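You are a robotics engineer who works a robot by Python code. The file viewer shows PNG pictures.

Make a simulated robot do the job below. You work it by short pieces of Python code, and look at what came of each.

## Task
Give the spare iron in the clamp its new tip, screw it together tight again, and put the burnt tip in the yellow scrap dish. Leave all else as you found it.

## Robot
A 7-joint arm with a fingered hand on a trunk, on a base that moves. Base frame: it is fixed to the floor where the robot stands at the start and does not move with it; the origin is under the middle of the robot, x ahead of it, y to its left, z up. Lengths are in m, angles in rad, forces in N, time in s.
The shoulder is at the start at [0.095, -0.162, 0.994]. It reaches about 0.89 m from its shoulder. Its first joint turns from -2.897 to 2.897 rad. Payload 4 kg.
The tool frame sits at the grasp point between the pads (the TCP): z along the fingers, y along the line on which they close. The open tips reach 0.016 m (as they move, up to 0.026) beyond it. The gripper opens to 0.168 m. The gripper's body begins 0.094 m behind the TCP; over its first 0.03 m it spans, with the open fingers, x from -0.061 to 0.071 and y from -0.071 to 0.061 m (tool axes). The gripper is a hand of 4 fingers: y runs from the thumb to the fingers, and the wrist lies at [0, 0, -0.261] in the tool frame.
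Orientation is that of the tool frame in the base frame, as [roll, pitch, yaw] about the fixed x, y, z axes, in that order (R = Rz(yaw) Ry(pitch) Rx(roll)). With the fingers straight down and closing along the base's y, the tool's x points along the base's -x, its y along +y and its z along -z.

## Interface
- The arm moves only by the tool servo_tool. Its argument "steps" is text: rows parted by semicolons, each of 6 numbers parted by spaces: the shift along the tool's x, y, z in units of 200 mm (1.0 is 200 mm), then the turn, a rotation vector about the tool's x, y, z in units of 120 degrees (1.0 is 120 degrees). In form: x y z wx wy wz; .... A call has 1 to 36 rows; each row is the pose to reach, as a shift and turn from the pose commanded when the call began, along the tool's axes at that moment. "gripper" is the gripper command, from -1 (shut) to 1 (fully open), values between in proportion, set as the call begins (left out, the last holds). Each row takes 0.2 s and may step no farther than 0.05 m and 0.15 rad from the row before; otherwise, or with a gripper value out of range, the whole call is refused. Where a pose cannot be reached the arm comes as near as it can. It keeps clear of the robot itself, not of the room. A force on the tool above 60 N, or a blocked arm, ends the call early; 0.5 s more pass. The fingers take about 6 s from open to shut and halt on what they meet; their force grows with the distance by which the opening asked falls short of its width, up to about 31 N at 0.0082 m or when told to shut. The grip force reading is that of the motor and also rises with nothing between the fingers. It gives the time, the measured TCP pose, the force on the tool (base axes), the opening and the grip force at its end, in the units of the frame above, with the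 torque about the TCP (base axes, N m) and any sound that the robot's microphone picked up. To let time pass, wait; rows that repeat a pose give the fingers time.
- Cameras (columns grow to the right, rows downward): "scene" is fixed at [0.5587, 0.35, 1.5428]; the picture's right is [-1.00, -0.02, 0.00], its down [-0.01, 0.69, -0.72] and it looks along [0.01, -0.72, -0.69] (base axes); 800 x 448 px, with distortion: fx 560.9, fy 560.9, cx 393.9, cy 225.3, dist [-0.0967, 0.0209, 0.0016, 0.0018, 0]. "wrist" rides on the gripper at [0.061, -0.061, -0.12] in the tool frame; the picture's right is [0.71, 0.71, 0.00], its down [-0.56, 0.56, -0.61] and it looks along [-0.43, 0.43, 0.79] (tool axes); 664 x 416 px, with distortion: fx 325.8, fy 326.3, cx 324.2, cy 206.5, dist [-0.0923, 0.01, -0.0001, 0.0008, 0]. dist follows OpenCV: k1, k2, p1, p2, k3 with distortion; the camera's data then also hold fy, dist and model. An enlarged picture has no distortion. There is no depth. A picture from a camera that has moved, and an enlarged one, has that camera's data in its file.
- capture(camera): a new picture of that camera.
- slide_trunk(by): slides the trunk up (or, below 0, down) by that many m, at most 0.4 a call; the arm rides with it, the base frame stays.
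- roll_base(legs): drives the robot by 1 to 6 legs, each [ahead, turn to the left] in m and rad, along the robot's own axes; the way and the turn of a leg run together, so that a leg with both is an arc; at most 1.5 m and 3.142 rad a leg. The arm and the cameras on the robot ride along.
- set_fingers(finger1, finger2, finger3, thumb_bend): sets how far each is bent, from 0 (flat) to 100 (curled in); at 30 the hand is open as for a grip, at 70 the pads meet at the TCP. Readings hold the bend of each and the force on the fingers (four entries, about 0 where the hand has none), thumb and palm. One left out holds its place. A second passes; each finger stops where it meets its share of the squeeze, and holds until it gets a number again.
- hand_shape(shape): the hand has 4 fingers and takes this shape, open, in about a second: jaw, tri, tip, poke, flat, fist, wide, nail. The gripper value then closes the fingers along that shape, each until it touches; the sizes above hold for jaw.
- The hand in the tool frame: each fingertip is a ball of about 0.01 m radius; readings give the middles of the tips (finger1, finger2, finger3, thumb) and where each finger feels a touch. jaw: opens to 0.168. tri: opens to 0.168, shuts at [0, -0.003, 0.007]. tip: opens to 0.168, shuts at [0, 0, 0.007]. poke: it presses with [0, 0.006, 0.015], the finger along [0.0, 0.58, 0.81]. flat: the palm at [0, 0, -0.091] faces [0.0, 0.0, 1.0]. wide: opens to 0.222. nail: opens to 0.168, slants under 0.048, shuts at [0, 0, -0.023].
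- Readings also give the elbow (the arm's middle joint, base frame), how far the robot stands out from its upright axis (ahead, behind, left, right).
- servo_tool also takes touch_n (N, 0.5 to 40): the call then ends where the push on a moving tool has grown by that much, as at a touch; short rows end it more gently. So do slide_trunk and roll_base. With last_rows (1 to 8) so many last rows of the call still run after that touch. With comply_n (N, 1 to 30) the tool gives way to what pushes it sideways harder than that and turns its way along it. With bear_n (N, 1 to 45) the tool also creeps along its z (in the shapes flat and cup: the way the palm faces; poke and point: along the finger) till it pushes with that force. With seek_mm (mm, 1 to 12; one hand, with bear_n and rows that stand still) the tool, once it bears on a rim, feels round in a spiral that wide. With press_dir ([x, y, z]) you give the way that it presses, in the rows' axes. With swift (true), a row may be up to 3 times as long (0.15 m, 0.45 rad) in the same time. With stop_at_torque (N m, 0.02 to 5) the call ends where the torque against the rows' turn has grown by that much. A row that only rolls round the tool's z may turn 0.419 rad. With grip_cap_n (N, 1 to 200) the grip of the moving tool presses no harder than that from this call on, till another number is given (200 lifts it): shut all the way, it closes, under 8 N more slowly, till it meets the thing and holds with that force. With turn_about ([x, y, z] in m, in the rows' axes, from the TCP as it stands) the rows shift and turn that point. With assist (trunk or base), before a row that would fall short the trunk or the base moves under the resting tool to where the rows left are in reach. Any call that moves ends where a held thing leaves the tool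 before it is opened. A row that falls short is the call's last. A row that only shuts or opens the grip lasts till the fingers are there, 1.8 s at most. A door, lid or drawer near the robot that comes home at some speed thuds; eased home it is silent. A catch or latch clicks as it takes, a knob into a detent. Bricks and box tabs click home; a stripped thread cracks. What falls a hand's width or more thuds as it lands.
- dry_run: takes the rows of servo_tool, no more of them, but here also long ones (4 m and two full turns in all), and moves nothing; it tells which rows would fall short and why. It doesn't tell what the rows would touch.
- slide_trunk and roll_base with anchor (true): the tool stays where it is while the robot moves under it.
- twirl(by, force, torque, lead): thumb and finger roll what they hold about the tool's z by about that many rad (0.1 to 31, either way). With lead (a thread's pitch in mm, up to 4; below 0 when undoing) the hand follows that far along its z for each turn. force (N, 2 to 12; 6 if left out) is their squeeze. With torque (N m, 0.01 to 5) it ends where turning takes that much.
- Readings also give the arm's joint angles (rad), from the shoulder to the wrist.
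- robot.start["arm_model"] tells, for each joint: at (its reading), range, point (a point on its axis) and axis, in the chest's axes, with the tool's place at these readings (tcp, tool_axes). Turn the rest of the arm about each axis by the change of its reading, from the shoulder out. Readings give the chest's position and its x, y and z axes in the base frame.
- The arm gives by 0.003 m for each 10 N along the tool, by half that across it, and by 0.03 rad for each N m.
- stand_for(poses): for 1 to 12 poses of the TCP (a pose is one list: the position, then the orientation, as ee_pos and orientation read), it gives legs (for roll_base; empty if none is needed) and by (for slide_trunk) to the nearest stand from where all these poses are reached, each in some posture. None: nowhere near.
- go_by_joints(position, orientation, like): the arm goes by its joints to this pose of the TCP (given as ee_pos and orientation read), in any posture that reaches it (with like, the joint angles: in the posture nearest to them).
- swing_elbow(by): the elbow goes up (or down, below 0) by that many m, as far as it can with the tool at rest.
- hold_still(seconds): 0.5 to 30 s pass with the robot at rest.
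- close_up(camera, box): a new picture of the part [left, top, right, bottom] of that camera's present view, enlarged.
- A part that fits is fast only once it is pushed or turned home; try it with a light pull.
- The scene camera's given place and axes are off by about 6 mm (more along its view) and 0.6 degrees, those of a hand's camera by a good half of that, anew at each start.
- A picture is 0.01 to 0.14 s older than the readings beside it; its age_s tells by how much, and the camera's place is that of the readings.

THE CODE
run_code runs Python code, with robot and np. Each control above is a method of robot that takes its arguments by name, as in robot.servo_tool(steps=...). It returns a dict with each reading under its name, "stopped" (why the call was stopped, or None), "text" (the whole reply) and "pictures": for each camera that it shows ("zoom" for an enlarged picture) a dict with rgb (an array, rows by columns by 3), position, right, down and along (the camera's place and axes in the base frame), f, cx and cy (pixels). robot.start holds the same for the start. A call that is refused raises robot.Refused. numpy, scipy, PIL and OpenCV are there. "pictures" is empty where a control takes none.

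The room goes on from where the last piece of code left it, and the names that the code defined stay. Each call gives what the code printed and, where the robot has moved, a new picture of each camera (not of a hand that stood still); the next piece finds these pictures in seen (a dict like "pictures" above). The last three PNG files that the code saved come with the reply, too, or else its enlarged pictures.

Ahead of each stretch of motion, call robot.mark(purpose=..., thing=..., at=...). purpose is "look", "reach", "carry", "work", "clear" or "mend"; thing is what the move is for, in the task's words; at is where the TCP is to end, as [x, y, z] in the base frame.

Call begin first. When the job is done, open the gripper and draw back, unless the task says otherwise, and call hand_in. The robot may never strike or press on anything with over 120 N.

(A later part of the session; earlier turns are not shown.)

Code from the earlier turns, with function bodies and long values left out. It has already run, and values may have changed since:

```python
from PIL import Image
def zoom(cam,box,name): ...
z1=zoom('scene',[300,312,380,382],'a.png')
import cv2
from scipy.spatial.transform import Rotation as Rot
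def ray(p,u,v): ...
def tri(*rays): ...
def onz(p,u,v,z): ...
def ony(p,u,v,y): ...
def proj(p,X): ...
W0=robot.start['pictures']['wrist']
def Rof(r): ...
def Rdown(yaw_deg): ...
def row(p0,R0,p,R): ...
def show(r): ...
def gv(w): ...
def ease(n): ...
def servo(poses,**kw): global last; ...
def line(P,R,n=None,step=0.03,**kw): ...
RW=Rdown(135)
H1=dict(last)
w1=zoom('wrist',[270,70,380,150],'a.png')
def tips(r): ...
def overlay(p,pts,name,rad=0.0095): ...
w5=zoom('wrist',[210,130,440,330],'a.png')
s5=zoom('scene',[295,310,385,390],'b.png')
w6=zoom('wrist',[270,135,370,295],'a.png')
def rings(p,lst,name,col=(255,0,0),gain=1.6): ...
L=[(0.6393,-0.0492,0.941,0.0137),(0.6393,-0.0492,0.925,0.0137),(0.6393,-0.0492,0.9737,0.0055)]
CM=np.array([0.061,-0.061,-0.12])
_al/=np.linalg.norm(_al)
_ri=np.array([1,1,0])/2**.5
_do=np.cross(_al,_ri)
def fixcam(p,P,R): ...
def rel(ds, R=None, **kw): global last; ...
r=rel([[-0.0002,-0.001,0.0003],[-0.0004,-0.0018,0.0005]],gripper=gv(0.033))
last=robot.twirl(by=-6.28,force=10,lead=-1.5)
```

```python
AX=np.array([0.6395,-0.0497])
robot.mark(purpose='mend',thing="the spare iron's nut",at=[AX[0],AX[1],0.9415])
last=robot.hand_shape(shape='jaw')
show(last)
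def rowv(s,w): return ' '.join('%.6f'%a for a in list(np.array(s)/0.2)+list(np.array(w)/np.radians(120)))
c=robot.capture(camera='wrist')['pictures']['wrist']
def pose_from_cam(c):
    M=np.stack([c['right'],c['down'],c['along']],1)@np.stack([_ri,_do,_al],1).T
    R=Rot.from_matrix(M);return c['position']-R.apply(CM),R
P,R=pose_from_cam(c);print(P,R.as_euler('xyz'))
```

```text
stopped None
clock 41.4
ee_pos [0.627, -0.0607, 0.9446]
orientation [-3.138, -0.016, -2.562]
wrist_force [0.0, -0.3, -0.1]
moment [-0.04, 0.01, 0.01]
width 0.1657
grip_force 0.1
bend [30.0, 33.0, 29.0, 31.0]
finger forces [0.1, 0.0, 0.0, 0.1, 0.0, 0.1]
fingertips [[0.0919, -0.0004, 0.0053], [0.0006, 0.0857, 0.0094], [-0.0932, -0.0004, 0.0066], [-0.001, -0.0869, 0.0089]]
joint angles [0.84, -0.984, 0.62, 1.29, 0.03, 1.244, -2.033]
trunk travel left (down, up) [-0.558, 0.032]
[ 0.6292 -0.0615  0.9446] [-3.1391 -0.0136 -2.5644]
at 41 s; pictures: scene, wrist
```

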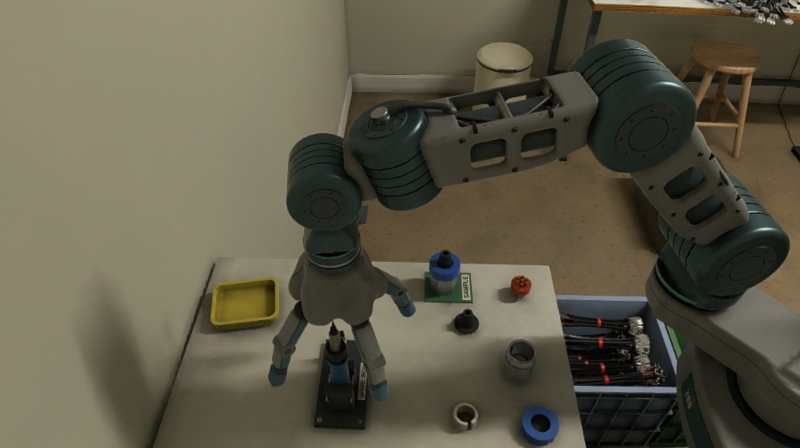

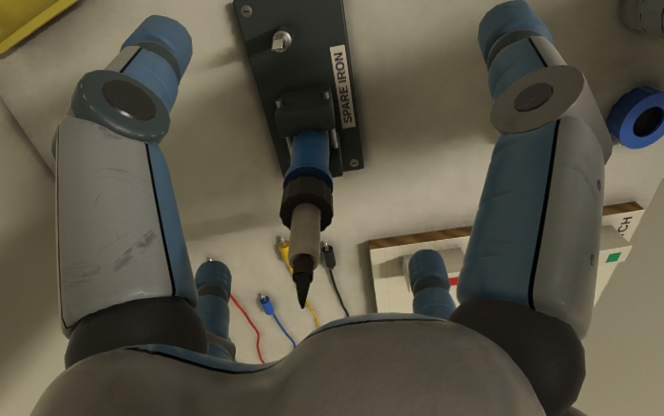

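```python
def est():
    c=robot.capture(camera='wrist')['pictures']['wrist']
    P,R=pose_from_cam(c)
    return (P+np.array(last['ee_pos']))/2,Rot.concatenate([R,Rof(last)]).mean()
def servo(poses,**kw):
    global last
    p0,R0=est()
    last=robot.servo_tool(steps='; '.join(row(p0,R0,p,R) for p,R in poses),**kw)
    return last
w8=zoom('wrist',[255,150,365,320],'c.png');P8=est()
p0,R0=est();y0=np.degrees(R0.as_euler('xyz')[2])%360
T=np.array([AX[0],AX[1],0.9415])
poses=[(p0+(T-p0)*s,Rdown(y0-d)) for s,d in ((0.3,4),(0.75,12),(1,20))]
poses+=[(T,Rdown(y)) for y in np.linspace(y0-20,-45,12)[1:]]
r=servo(poses,gripper=gv(0.05))
show(r)
P9=est();print(P9[0],P9[1].as_euler('xyz'))
w9=zoom('wrist',[270,135,370,295],'a.png')
L=[(AX[0],AX[1],0.9415,0.0135),(AX[0],AX[1],0.929,0.0135),(AX[0],AX[1],0.9737,0.0055)]
rings(fixcam(w9,*P9),L,'a.png');rings(fixcam(w8,*P8),L,'b.png')
```

```text
stopped None
clock 44.7
ee_pos [0.6396, -0.05, 0.9411]
orientation [-3.141, 0.002, -0.789]
wrist_force [-0.1, -0.1, -0.2]
moment [0.04, -0.04, 0.02]
width 0.0485
grip_force 0.1
bend [58.0, 58.0, 58.0, 59.0]
finger forces [0.0, 0.0, 0.0, 0.0, 0.0, 0.0]
fingertips [[0.0342, 0.0002, 0.0068], [0.0004, 0.0349, 0.0073], [-0.034, 0.0011, 0.0078], [-0.0001, -0.0345, 0.0065]]
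joint angles [0.48, -0.539, 0.499, 1.497, -0.003, 1.147, 2.421]
trunk travel left (down, up) [-0.558, 0.032]
[ 0.6403 -0.0503  0.9407] [ 3.1408  0.0019 -0.7892]
at 45 s; pictures: scene, wrist, c.png, a.png, b.png
```

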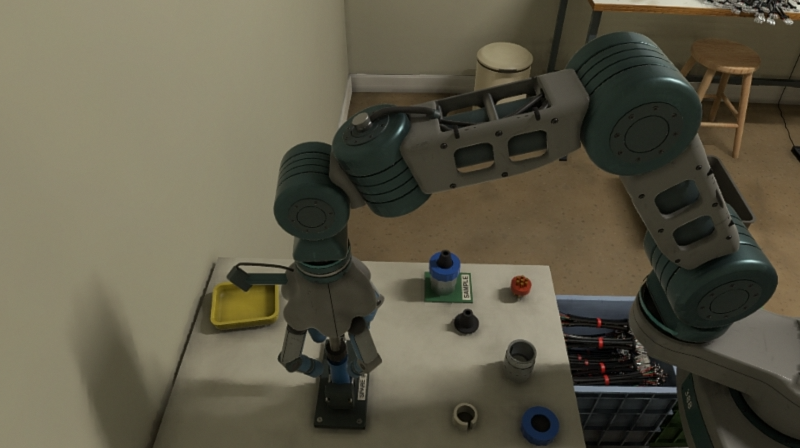

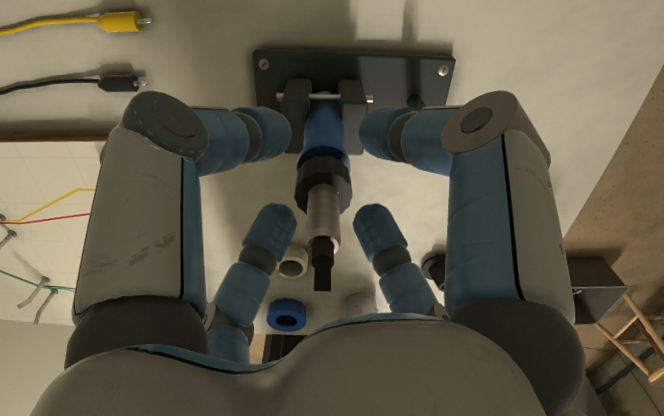

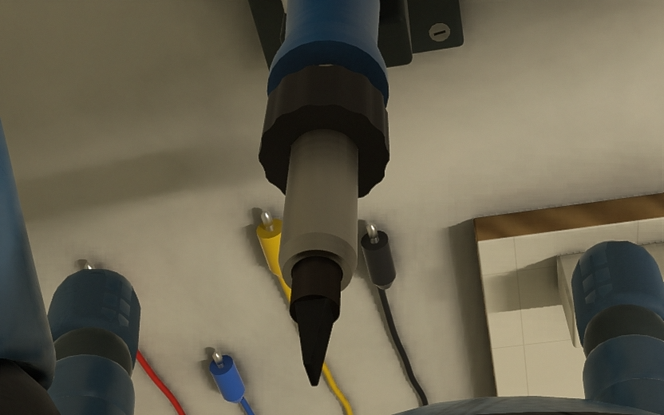

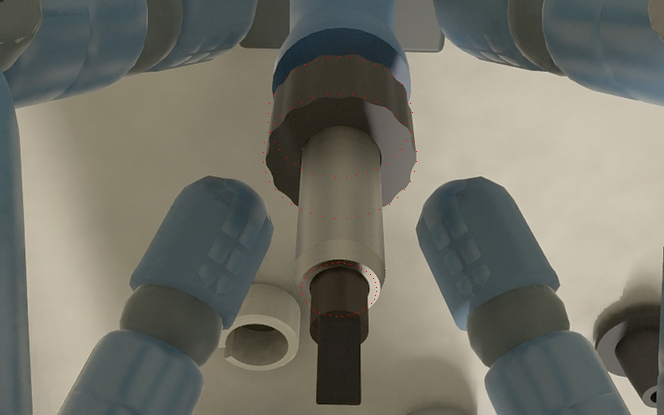

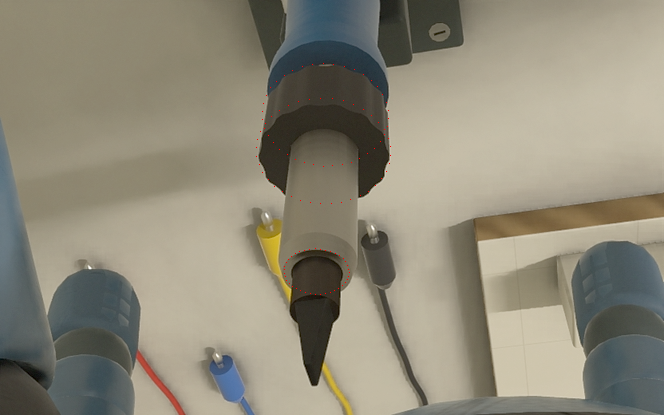

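```python
robot.mark(purpose='work',thing="the spare iron's nut",at=[AX[0],AX[1],0.943])
def rel(ds,**kw):
    global last
    R=Rof(last)
    last=robot.servo_tool(steps='; '.join(row(np.zeros(3),R,d,R) for d in ds),**kw)
    return last
d=[-0.0006,0.0005,0.0]
r=rel([d]*8,gripper=-1,grip_cap_n=25)
print(r['text'])
w10=zoom('wrist',[260,125,390,295],'a.png')
s10=zoom('scene',[300,312,380,382],'b.png')
```

```text
clock: 47.6
ee_pos: [0.6383, -0.0498, 0.9406]
orientation: [-3.141, 0.001, -0.783]
wrist_force: [1.1, 0.6, -0.4]
mean force: [1.42, 0.76, -0.01]
moment: [-0.02, -0.01, -0.04]
width: 0.0199
grip_force: 17.4
shape: jaw
bend: [65.0, 66.0, 66.0, 65.0]
finger forces: [17.8, 17.1, 15.6, 0.0, 18.4, 0.1]
fingertips: [[0.0184, 0.0002, 0.0068], [-0.0001, 0.0194, 0.0074], [-0.0191, 0.0006, 0.0065], [0.0, -0.019, 0.006]]
touch: [[0.0131, 0.0008, 0.0072], [0.0017, 0.0122, 0.0069], [-0.0124, -0.0009, 0.0053], [-0.0008, -0.0129, 0.0054]]
joint angles: [0.482, -0.543, 0.496, 1.503, 0.0, 1.143, 2.416]
elbow: [0.3629, -0.0689, 1.2859]
joints allow a turn about the tool's z of: [0.698, -5.411]
trunk travel left (down, up): [-0.558, 0.032]
robot x, y, heading: [0.0005, -0.0009, -0.002]
stands out: [0.754, 0.255, 0.267, 0.267]
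chest position: [0.0011, -0.0003, 1.074]
chest axes: [[1.0, 0.0, -0.0002], [0.0, 1.0, -0.0001], [0.0002, 0.0001, 1.0]]
at 48 s; pictures: scene, wrist, a.png, b.png
```

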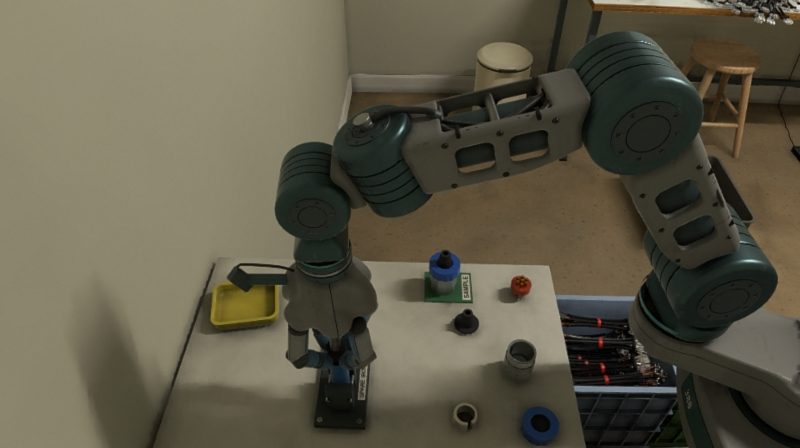

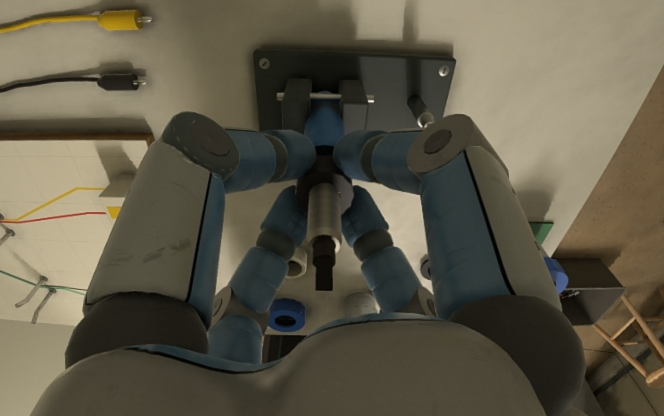

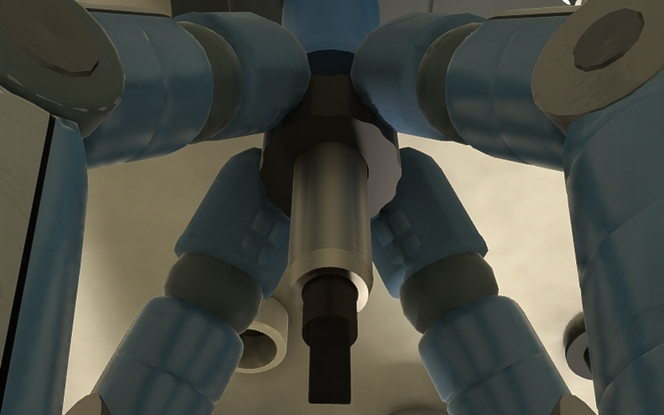

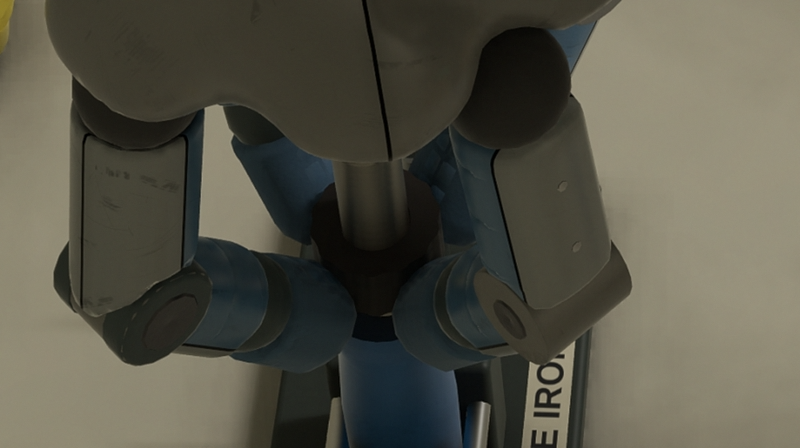

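```python
def roll(angles,pitch=0.0,dz0=0.0,**kw):
    global last
    last=robot.servo_tool(steps='; '.join(rowv([0,0,dz0+a/(2*np.pi)*pitch],[0,0,a]) for a in angles),**kw)
    return last
r=roll([-0.04,-0.1,-0.18,-0.28,-0.4,-0.53,-0.67,-0.785],pitch=0.002,stop_at_torque=1.2)
print(r['text'])
w11=zoom('wrist',[260,125,390,295],'a.png');rings(w11,[],'a.png');rings(w10,[],'c.png')
s11=zoom('scene',[300,312,380,382],'b.png');rings(s11,[],'b.png')
```

```text
clock: 49.7
ee_pos: [0.6384, -0.0501, 0.9408]
orientation: [3.14, -0.005, -0.002]
wrist_force: [-1.2, 0.3, 0.3]
moment: [0.01, -0.03, -0.05]
width: 0.0198
grip_force: 18.0
shape: jaw
bend: [65.0, 66.0, 66.0, 65.0]
finger forces: [17.9, 17.9, 17.4, 0.0, 17.7, 0.0]
fingertips: [[0.0184, 0.0002, 0.0068], [-0.0001, 0.0194, 0.0074], [-0.018, 0.0002, 0.0053], [0.0005, -0.0203, 0.0065]]
touch: [[0.0126, 0.0019, 0.0063], [0.0008, 0.0117, 0.0072], [-0.0116, -0.0004, 0.0064], [-0.0012, -0.0126, 0.0066]]
joint angles: [0.538, -0.618, 0.511, 1.478, 0.003, 1.147, 1.649]
elbow: [0.3618, -0.0708, 1.2876]
joints allow a turn about the tool's z of: [1.396, -4.712]
trunk travel left (down, up): [-0.558, 0.032]
robot x, y, heading: [0.0005, -0.0009, -0.002]
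stands out: [0.722, 0.255, 0.267, 0.267]
chest position: [0.0009, -0.0004, 1.0741]
chest axes: [[1.0, -0.0001, 0.0], [0.0001, 1.0, 0.0], [0.0, 0.0, 1.0]]
at 50 s; pictures: scene, wrist, a.png, c.png, b.png
```

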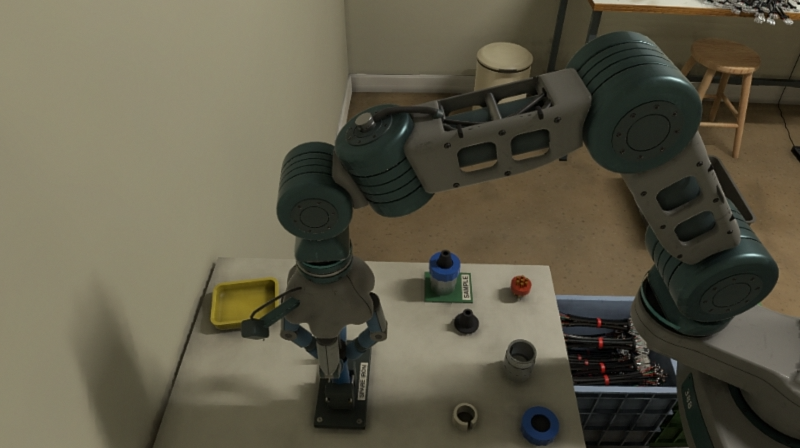

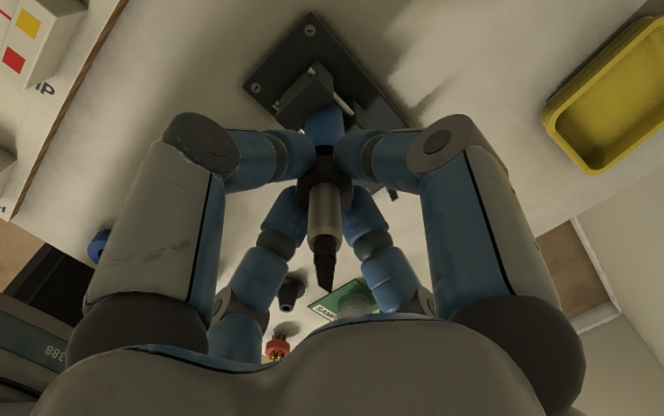

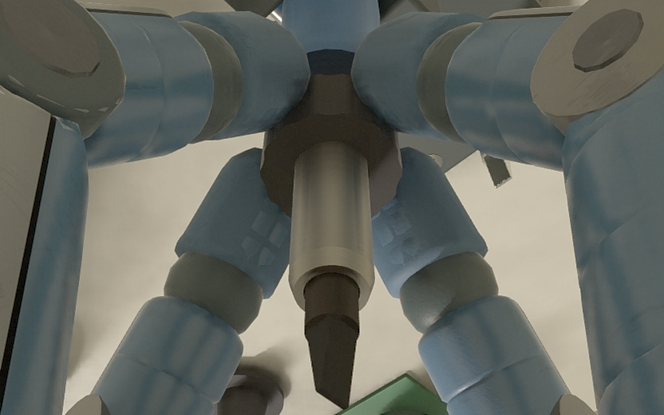

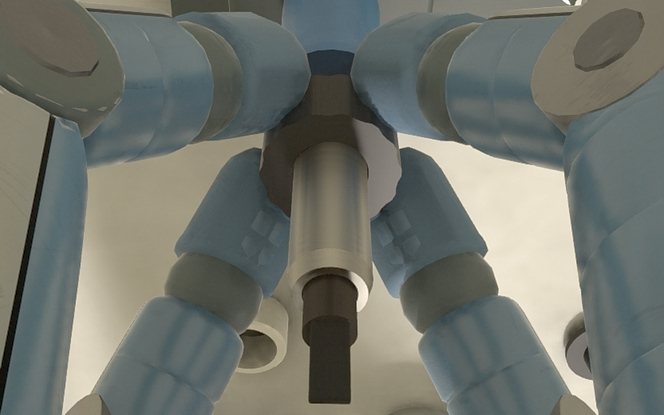

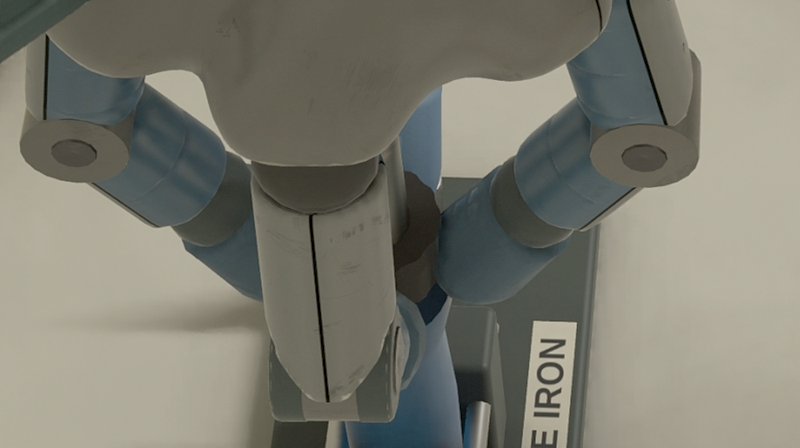

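```python
def prof(total,vmax=0.36):
    n=int(np.ceil(abs(total)/vmax))+2
    v=np.ones(n);v[0]=v[-1]=0.33;v[1]=v[-2]=0.67
    return list(np.cumsum(v)/v.sum()*total)
a=prof(-4.4)
r=roll(a+[a[-1]]*2,pitch=0.002,stop_at_torque=0.8)
print(r['text'])
w12=zoom('wrist',[260,125,390,295],'a.png');rings(w12,[],'a.png')
s12=zoom('scene',[300,312,380,382],'b.png');rings(s12,[],'b.png')
```

```text
clock: 53.7
ee_pos: [0.6378, -0.0504, 0.9403]
orientation: [-3.141, -0.004, -1.881]
wrist_force: [2.7, 0.4, -0.3]
mean force: [2.41, 0.06, -0.16]
moment: [-0.05, 0.01, -0.02]
width: 0.0195
grip_force: 25.1
shape: jaw
bend: [65.0, 66.0, 66.0, 65.0]
finger forces: [24.7, 23.5, 24.0, 0.1, 25.5, 0.1]
fingertips: [[0.0184, 0.0002, 0.0068], [0.0, 0.0178, 0.0074], [-0.018, 0.0002, 0.0053], [-0.0001, -0.0192, 0.0066]]
touch: [[0.0127, 0.0004, 0.0066], [0.0006, 0.0111, 0.0065], [-0.012, -0.0009, 0.0051], [-0.0013, -0.0128, 0.0058]]
joint angles: [0.833, -0.99, 0.658, 1.236, 0.007, 1.246, -2.679]
elbow: [0.3579, -0.0932, 1.2591]
joints allow a turn about the tool's z of: [5.76, -0.349]
trunk travel left (down, up): [-0.558, 0.032]
robot x, y, heading: [0.0005, -0.0009, -0.002]
stands out: [0.708, 0.255, 0.267, 0.267]
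chest position: [0.0014, -0.0004, 1.0739]
chest axes: [[1.0, -0.0001, -0.0005], [0.0001, 1.0, 0.0], [0.0005, 0.0, 1.0]]
at 54 s; pictures: scene, wrist, a.png, b.png
```

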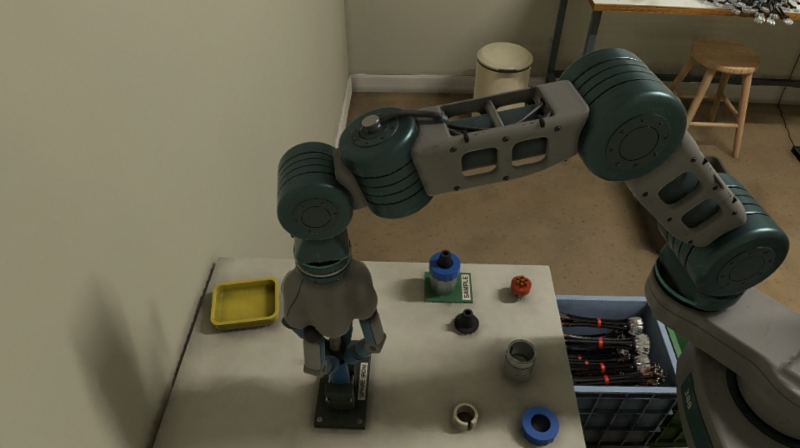

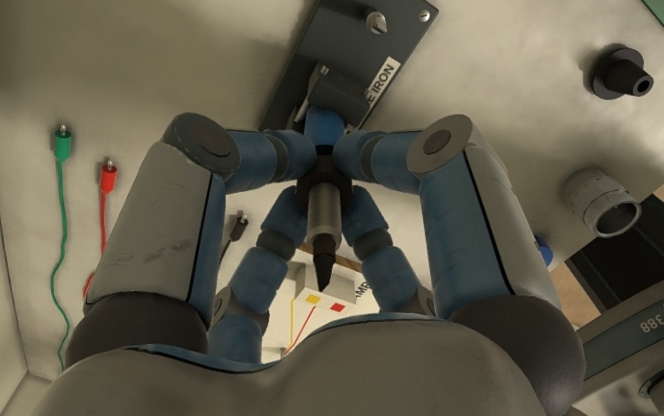

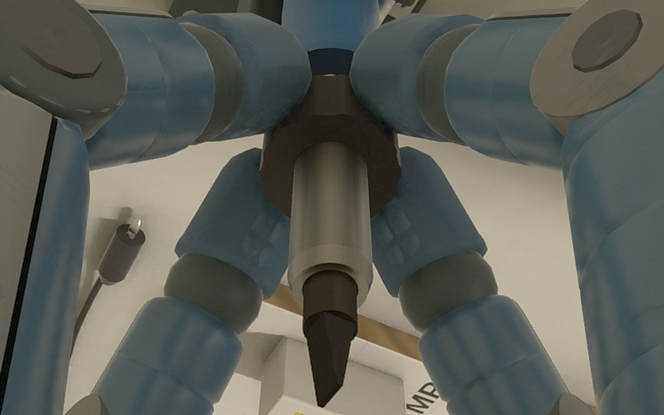

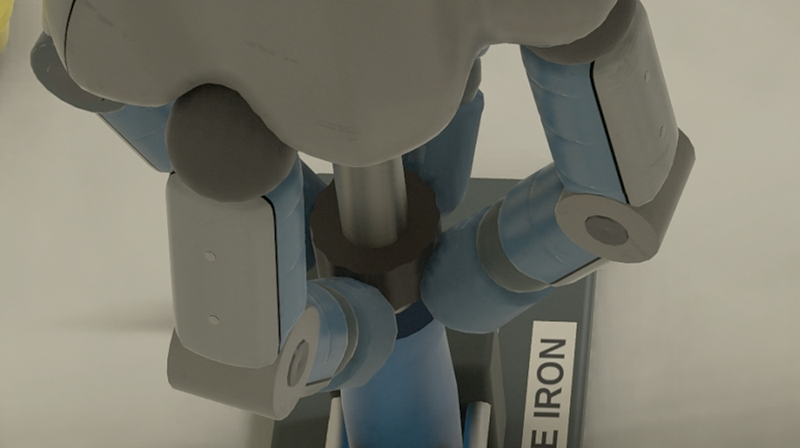

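```python
d=[0.0004,0,0.0012]
r=rel([d]*3)
print(r['text'])
```

```text
clock: 54.8
ee_pos: [0.6379, -0.0505, 0.9405]
orientation: [3.14, -0.002, -1.886]
wrist_force: [-1.4, 1.5, -3.7]
mean force: [-0.14, 1.11, -3.09]
moment: [-0.04, 0.01, -0.01]
width: 0.0195
grip_force: 24.9
shape: jaw
bend: [65.0, 66.0, 66.0, 65.0]
finger forces: [24.4, 24.2, 23.5, 0.0, 24.2, 0.1]
fingertips: [[0.0184, 0.0002, 0.0068], [0.0, 0.0178, 0.0074], [-0.018, 0.0002, 0.0053], [-0.0001, -0.0192, 0.0066]]
touch: [[0.0129, 0.0008, 0.0074], [0.0002, 0.012, 0.0072], [-0.0117, -0.0004, 0.0058], [-0.0003, -0.0127, 0.0063]]
joint angles: [0.829, -0.984, 0.66, 1.234, 0.005, 1.25, -2.676]
elbow: [0.3598, -0.0925, 1.2576]
joints allow a turn about the tool's z of: [5.76, -0.349]
trunk travel left (down, up): [-0.558, 0.032]
robot x, y, heading: [0.0005, -0.0009, -0.002]
stands out: [0.708, 0.255, 0.267, 0.267]
chest position: [0.0012, -0.0004, 1.0739]
chest axes: [[1.0, 0.0, -0.0004], [0.0, 1.0, -0.0001], [0.0004, 0.0001, 1.0]]
at 55 s; pictures: scene, wrist
```

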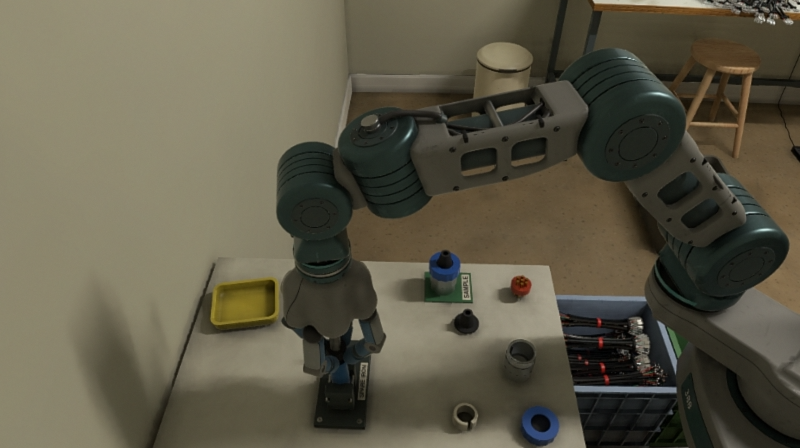

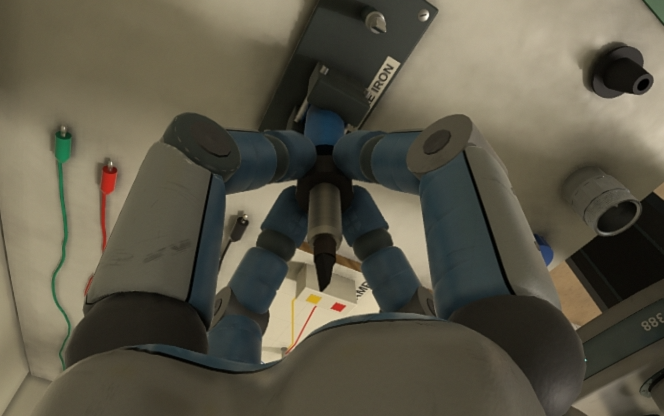

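```python
def brief(r):
    print({k:r.get(k) for k in ('stopped','clock','ee_pos','orientation','mean force','wrist_force','moment','width','finger forces')},'j7',r['joint angles'][6])
    for l in r['text'].split('\n'):
        if l.split(':')[0] not in ('clock','ee_pos','orientation','wrist_force','mean force','moment','width','grip_force','shape','bend','finger forces','fingertips','joint angles','elbow','trunk travel left (down, up)','robot x, y, heading','stands out','chest position','chest axes') and not l.startswith('at '): print('   ',l)
r=roll([0]+prof(5.4,0.41),gripper=gv(0.04));brief(r)
w13=zoom('wrist',[260,125,390,295],'c.png');rings(w13,[],'c.png')
r=rel([[0,0,0]]*3,gripper=-1,grip_cap_n=14);brief(r)
assert r['stopped'] is None and 0.018<r['width']<0.027
a=prof(-5.4)
r=roll(a+[a[-1]]*2,pitch=0.0028,stop_at_torque=0.8);brief(r)
w14=zoom('wrist',[260,125,390,295],'a.png');rings(w14,[],'a.png')
s14=zoom('scene',[300,312,380,382],'b.png');rings(s14,[],'b.png')
```

```text
{'stopped': None, 'clock': 59.4, 'ee_pos': [0.6378, -0.0509, 0.9449], 'orientation': [-3.137, 0.0, -1.006], 'mean force': None, 'wrist_force': [-1.0, -0.3, 0.6], 'moment': [0.01, 0.02, -0.01], 'width': 0.0405, 'finger forces': [0.0, 0.1, 0.1, 0.0, 0.0, 0.1]} j7 2.634
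    joints allow a turn about the tool's z of: [0.349, -5.76]
{'stopped': None, 'clock': 61.6, 'ee_pos': [0.6383, -0.0506, 0.943], 'orientation': [-3.14, 0.001, -1.001], 'mean force': [-0.35, -0.18, 0.19], 'wrist_force': [-1.3, -0.3, 0.0], 'moment': [-0.03, 0.04, 0.03], 'width': 0.0237, 'finger forces': [11.0, 13.2, 11.7, 0.0, 12.0, 0.1]} j7 2.628
    touch: [[0.0129, -0.0004, 0.0071], [-0.0003, 0.012, 0.0061], [-0.0125, 0.0016, 0.0054], [0.0009, -0.0129, 0.0055]]
    joints allow a turn about the tool's z of: [0.349, -5.76]
{'stopped': None, 'clock': 65.7, 'ee_pos': [0.6385, -0.0487, 0.9432], 'orientation': [-3.141, 0.002, -1.884], 'mean force': [-2.49, 1.3, -1.69], 'wrist_force': [-2.8, 0.9, -1.9], 'moment': [0.04, 0.08, 0.02], 'width': 0.0234, 'finger forces': [10.7, 14.1, 11.7, 0.0, 11.8, 0.0]} j7 -2.672
    touch: [[0.0134, -0.0005, 0.0056], [-0.0011, 0.012, 0.0053], [-0.0127, 0.0012, 0.0063], [0.0005, -0.013, 0.0065]]
    joints allow a turn about the tool's z of: [5.76, -0.349]
at 66 s; pictures: scene, wrist, c.png, a.png, b.png
```

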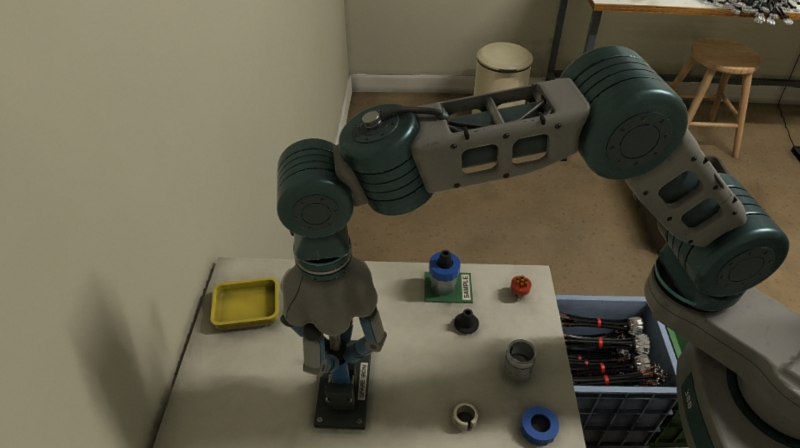

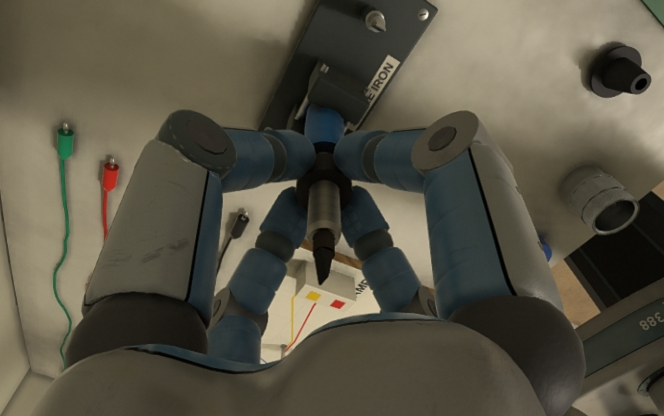

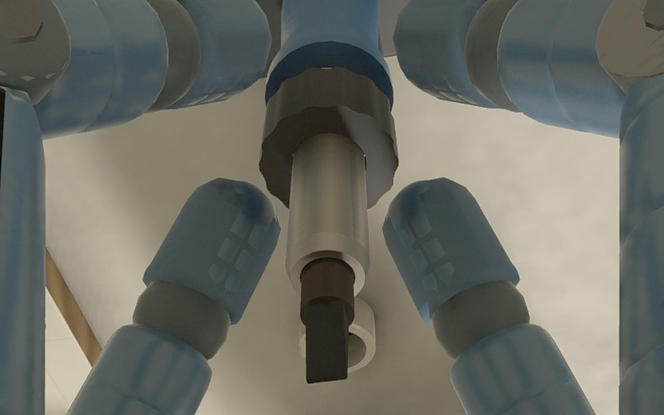

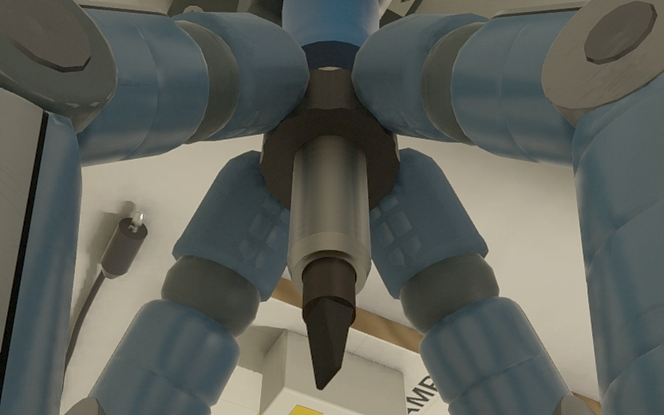

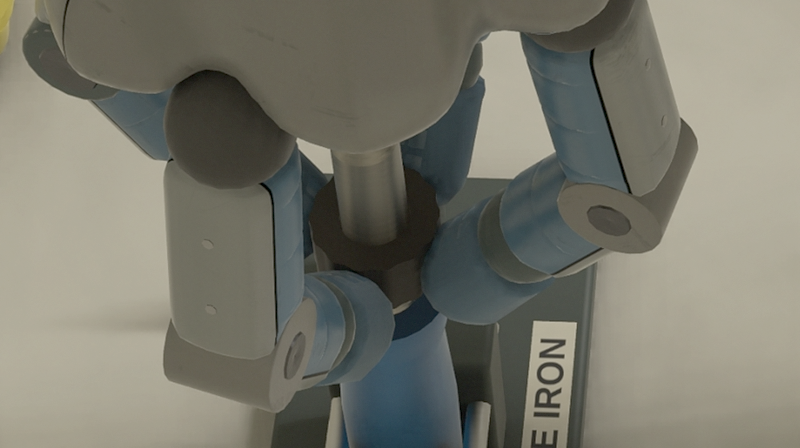

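```python
r=roll([0]+prof(5.4,0.41),gripper=gv(0.04));brief(r)
w15=zoom('wrist',[260,125,390,295],'c.png');rings(w15,[],'c.png')
r=rel([[0,0,-0.0016]]*7,gripper=-1,grip_cap_n=14);brief(r)
assert r['stopped'] is None and 0.018<r['width']<0.027
a=prof(-5.4)
r=roll(a+[a[-1]]*2,pitch=0.003,stop_at_torque=0.8);brief(r)
w16=zoom('wrist',[260,125,390,295],'a.png');rings(w16,[],'a.png')
s16=zoom('scene',[300,312,380,382],'b.png');rings(s16,[],'b.png')
```

```text
{'stopped': None, 'clock': 70.3, 'ee_pos': [0.6382, -0.0488, 0.9463], 'orientation': [3.141, -0.001, -1.001], 'mean force': None, 'wrist_force': [0.1, -0.3, -0.5], 'moment': [0.01, -0.02, 0.0], 'width': 0.0416, 'finger forces': [0.0, 0.1, 0.0, 0.0, 0.0, 0.0]} j7 2.628
    joints allow a turn about the tool's z of: [0.349, -5.76]
{'stopped': None, 'clock': 71.8, 'ee_pos': [0.6392, -0.0499, 0.9452], 'orientation': [3.141, 0.001, -1.001], 'mean force': [0.08, 0.33, 0.33], 'wrist_force': [0.0, 0.4, -0.5], 'moment': [0.02, 0.03, 0.0], 'width': 0.023, 'finger forces': [11.1, 11.4, 11.8, 0.0, 12.3, 0.0]} j7 2.628
    touch: [[0.0133, 0.0007, 0.0063], [0.001, 0.0127, 0.0061], [-0.0132, -0.0016, 0.0061], [-0.0005, -0.0116, 0.0061]]
    joints allow a turn about the tool's z of: [0.349, -5.76]
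{'stopped': None, 'clock': 75.9, 'ee_pos': [0.6385, -0.0508, 0.9458], 'orientation': [3.138, 0.002, -1.886], 'mean force': [-1.03, 0.35, -3.34], 'wrist_force': [-0.7, 0.7, -3.9], 'moment': [0.03, 0.0, -0.01], 'width': 0.0228, 'finger forces': [11.0, 12.1, 12.0, 0.0, 12.3, 0.0]} j7 -2.669
    touch: [[0.0126, 0.0006, 0.006], [0.0005, 0.0121, 0.0064], [-0.0134, -0.0009, 0.0059], [-0.0012, -0.0112, 0.0058]]
    joints allow a turn about the tool's z of: [5.76, -0.349]
at 76 s; pictures: scene, wrist, c.png, a.png, b.png
```

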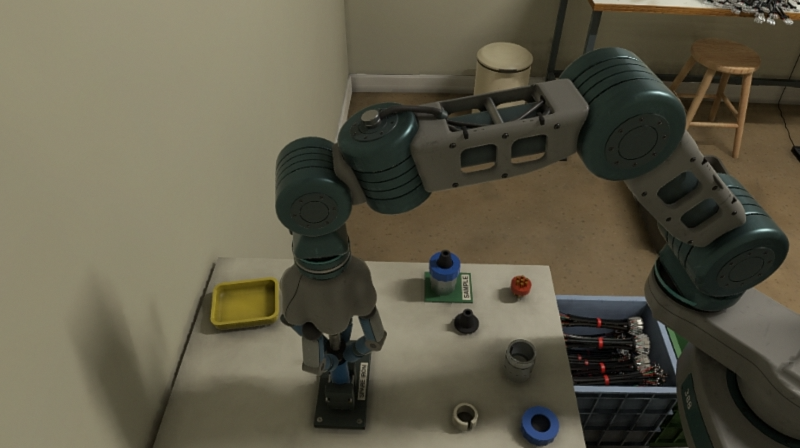

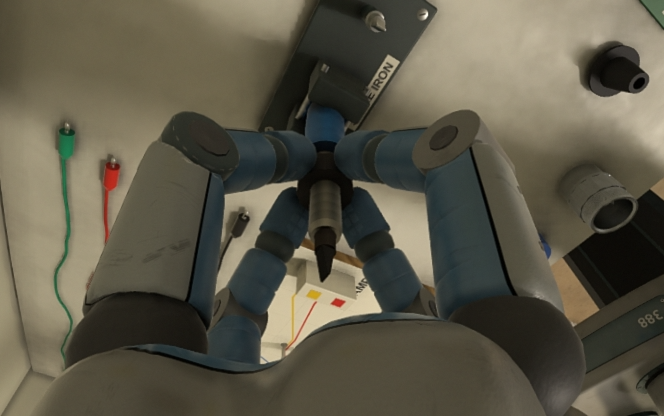

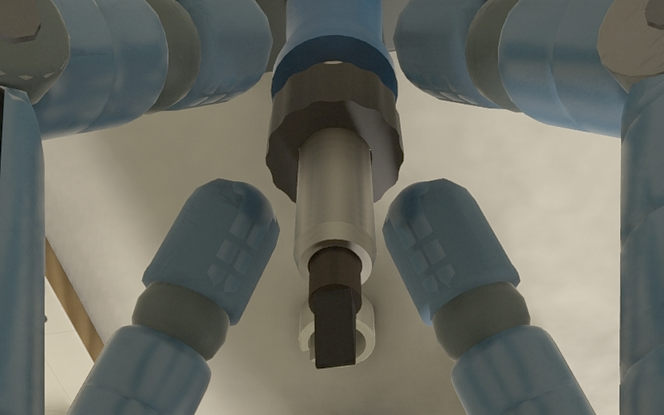

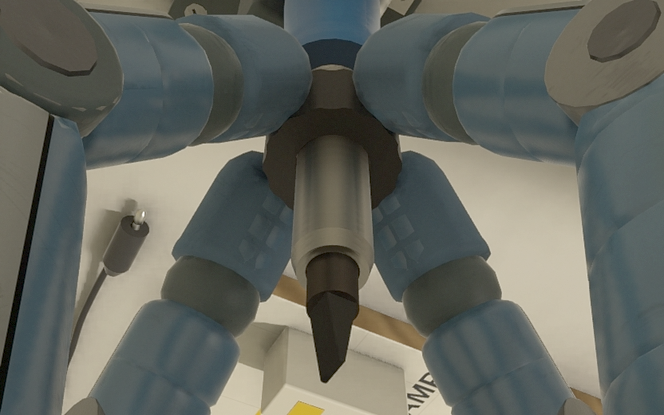

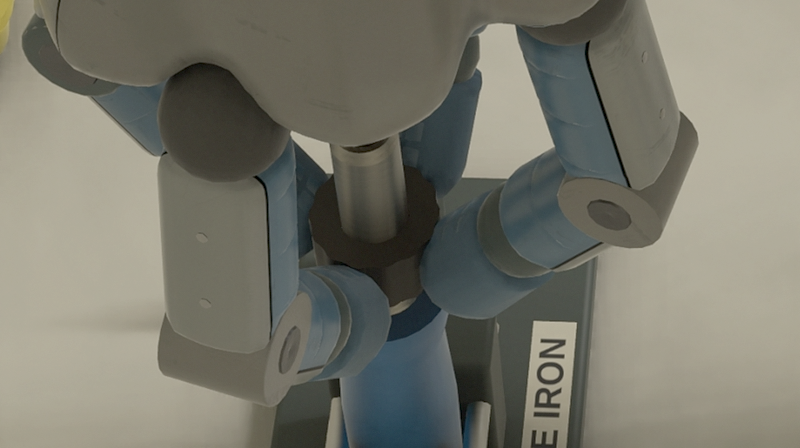

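```python
r=roll([0]+prof(5.4,0.41),gripper=gv(0.04));brief(r)
w17=zoom('wrist',[260,125,390,295],'c.png');rings(w17,[],'c.png')
r=rel([[0,0,-0.0026]]*7,gripper=-1,grip_cap_n=14);brief(r)
assert r['stopped'] is None and 0.018<r['width']<0.027
a=prof(-5.4)
r=roll(a+[a[-1]]*2,pitch=0.0025,stop_at_torque=0.8);brief(r)
w18=zoom('wrist',[260,125,390,295],'a.png');rings(w18,[],'a.png')
s18=zoom('scene',[300,312,380,382],'b.png');rings(s18,[],'b.png')
```

```text
{'stopped': None, 'clock': 80.5, 'ee_pos': [0.6385, -0.051, 0.9467], 'orientation': [3.14, -0.003, -1.002], 'mean force': None, 'wrist_force': [-0.4, -0.9, 0.6], 'moment': [-0.01, -0.04, -0.01], 'width': 0.0421, 'finger forces': [0.0, 0.1, 0.0, 0.0, 0.1, 0.1]} j7 2.618
    joints allow a turn about the tool's z of: [0.349, -5.76]
{'stopped': None, 'clock': 82.1, 'ee_pos': [0.6388, -0.0492, 0.9447], 'orientation': [3.139, -0.005, -0.999], 'mean force': [-0.02, 0.55, -0.01], 'wrist_force': [-0.2, 0.2, -0.2], 'moment': [-0.01, 0.02, 0.02], 'width': 0.0238, 'finger forces': [8.3, 8.3, 9.0, 0.1, 8.2, 0.1]} j7 2.615
    touch: [[0.0118, 0.0002, 0.0056], [-0.001, 0.0125, 0.0064], [-0.0131, 0.0003, 0.006], [0.0008, -0.0131, 0.0059]]
    joints allow a turn about the tool's z of: [0.349, -5.76]
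{'stopped': None, 'clock': 86.6, 'ee_pos': [0.6393, -0.0507, 0.947], 'orientation': [-3.14, -0.002, -1.884], 'mean force': [-0.2, 0.1, 0.02], 'wrist_force': [-0.2, 0.2, -0.1], 'moment': [0.0, 0.0, -0.01], 'width': 0.0236, 'finger forces': [8.7, 8.5, 9.2, 0.0, 8.0, 0.0]} j7 -2.676
    touch: [[0.012, -0.0019, 0.0059], [-0.0015, 0.0132, 0.0055], [-0.0119, 0.0006, 0.0063], [0.0005, -0.0135, 0.0062]]
    joints allow a turn about the tool's z of: [5.76, -0.349]
at 87 s; pictures: scene, wrist, c.png, a.png, b.png
```

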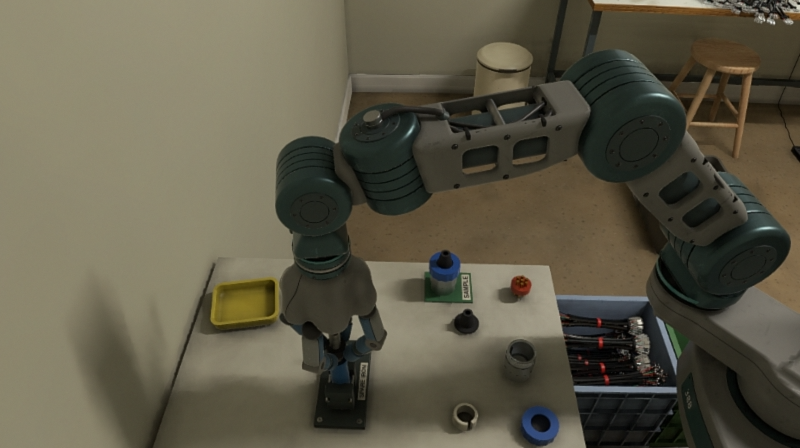

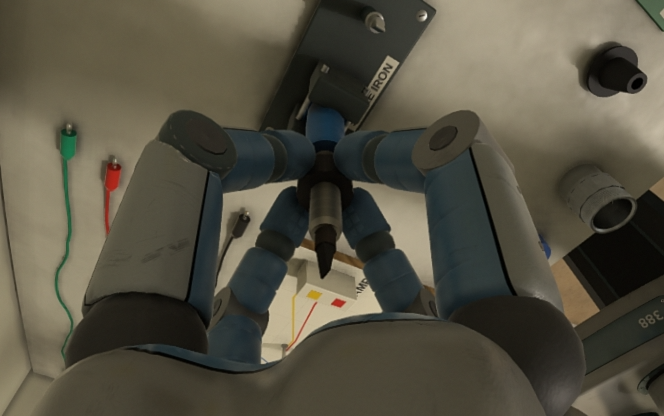

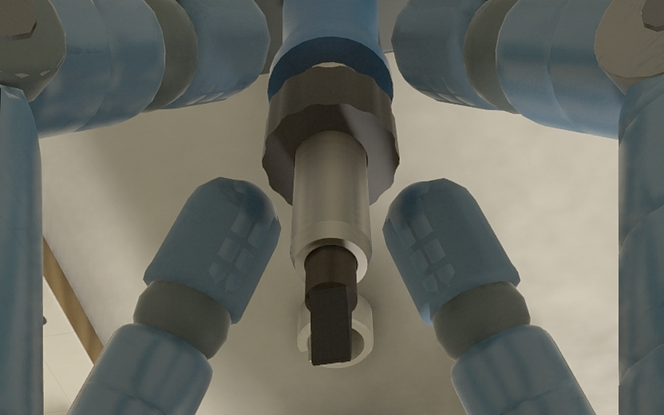

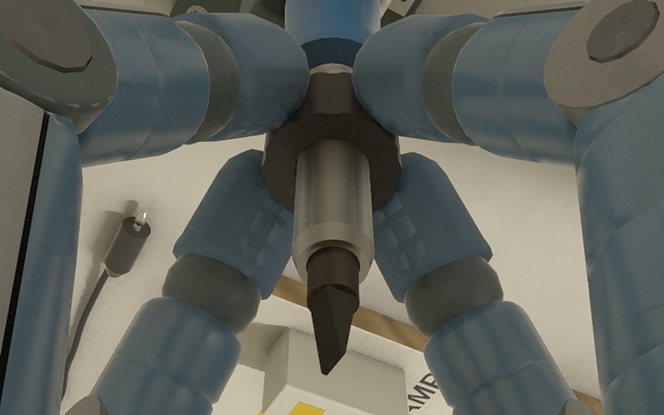

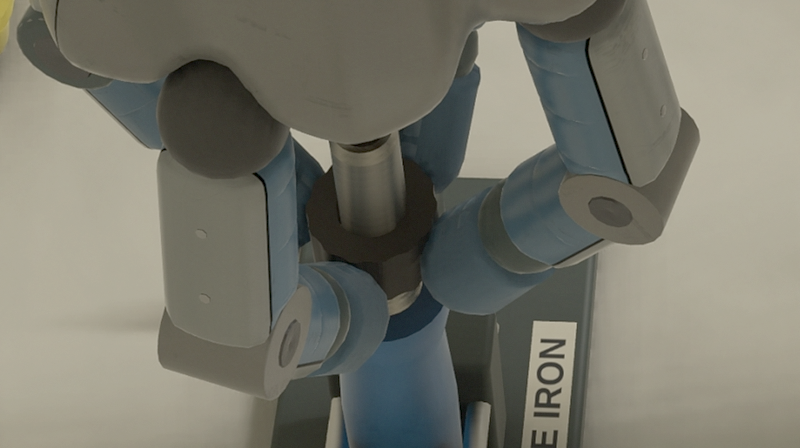

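```python
AX=np.array([0.6389,-0.0500])
PARK=np.array([0.62,-0.215])
print(est()[0])
robot.mark(purpose='carry',thing="the iron's nut with its sleeve",at=[PARK[0],PARK[1],0.838])
r=rel([[0,0,z] for z in (0.003,0.008,0.016,0.028,0.042,0.056,0.068,0.078)],touch_n=4);brief(r)
P19=est();print(P19[0])
w19=zoom('wrist',[260,75,390,275],'a.png');rings(w19,[],'a.png')
s19=zoom('scene',[300,302,380,382],'b.png');rings(s19,[],'b.png')
```

```text
[ 0.64   -0.0503  0.947 ]
{'stopped': None, 'clock': 90.5, 'ee_pos': [0.6398, -0.0504, 1.0241], 'orientation': [-3.14, -0.002, -1.884], 'mean force': None, 'wrist_force': [0.9, 0.2, -0.3], 'moment': [0.02, -0.03, -0.01], 'width': 0.0236, 'finger forces': [8.4, 8.6, 10.0, 0.1, 7.7, 0.0]} j7 -2.716
    touch: [[0.0131, -0.0012, 0.0056], [-0.0014, 0.0131, 0.006], [-0.0124, 0.0011, 0.0065], [0.0007, -0.0129, 0.0055]]
    joints allow a turn about the tool's z of: [5.76, -1.396]
[ 0.6399 -0.0506  1.0248]
at 91 s; pictures: scene, wrist, a.png, b.png
```

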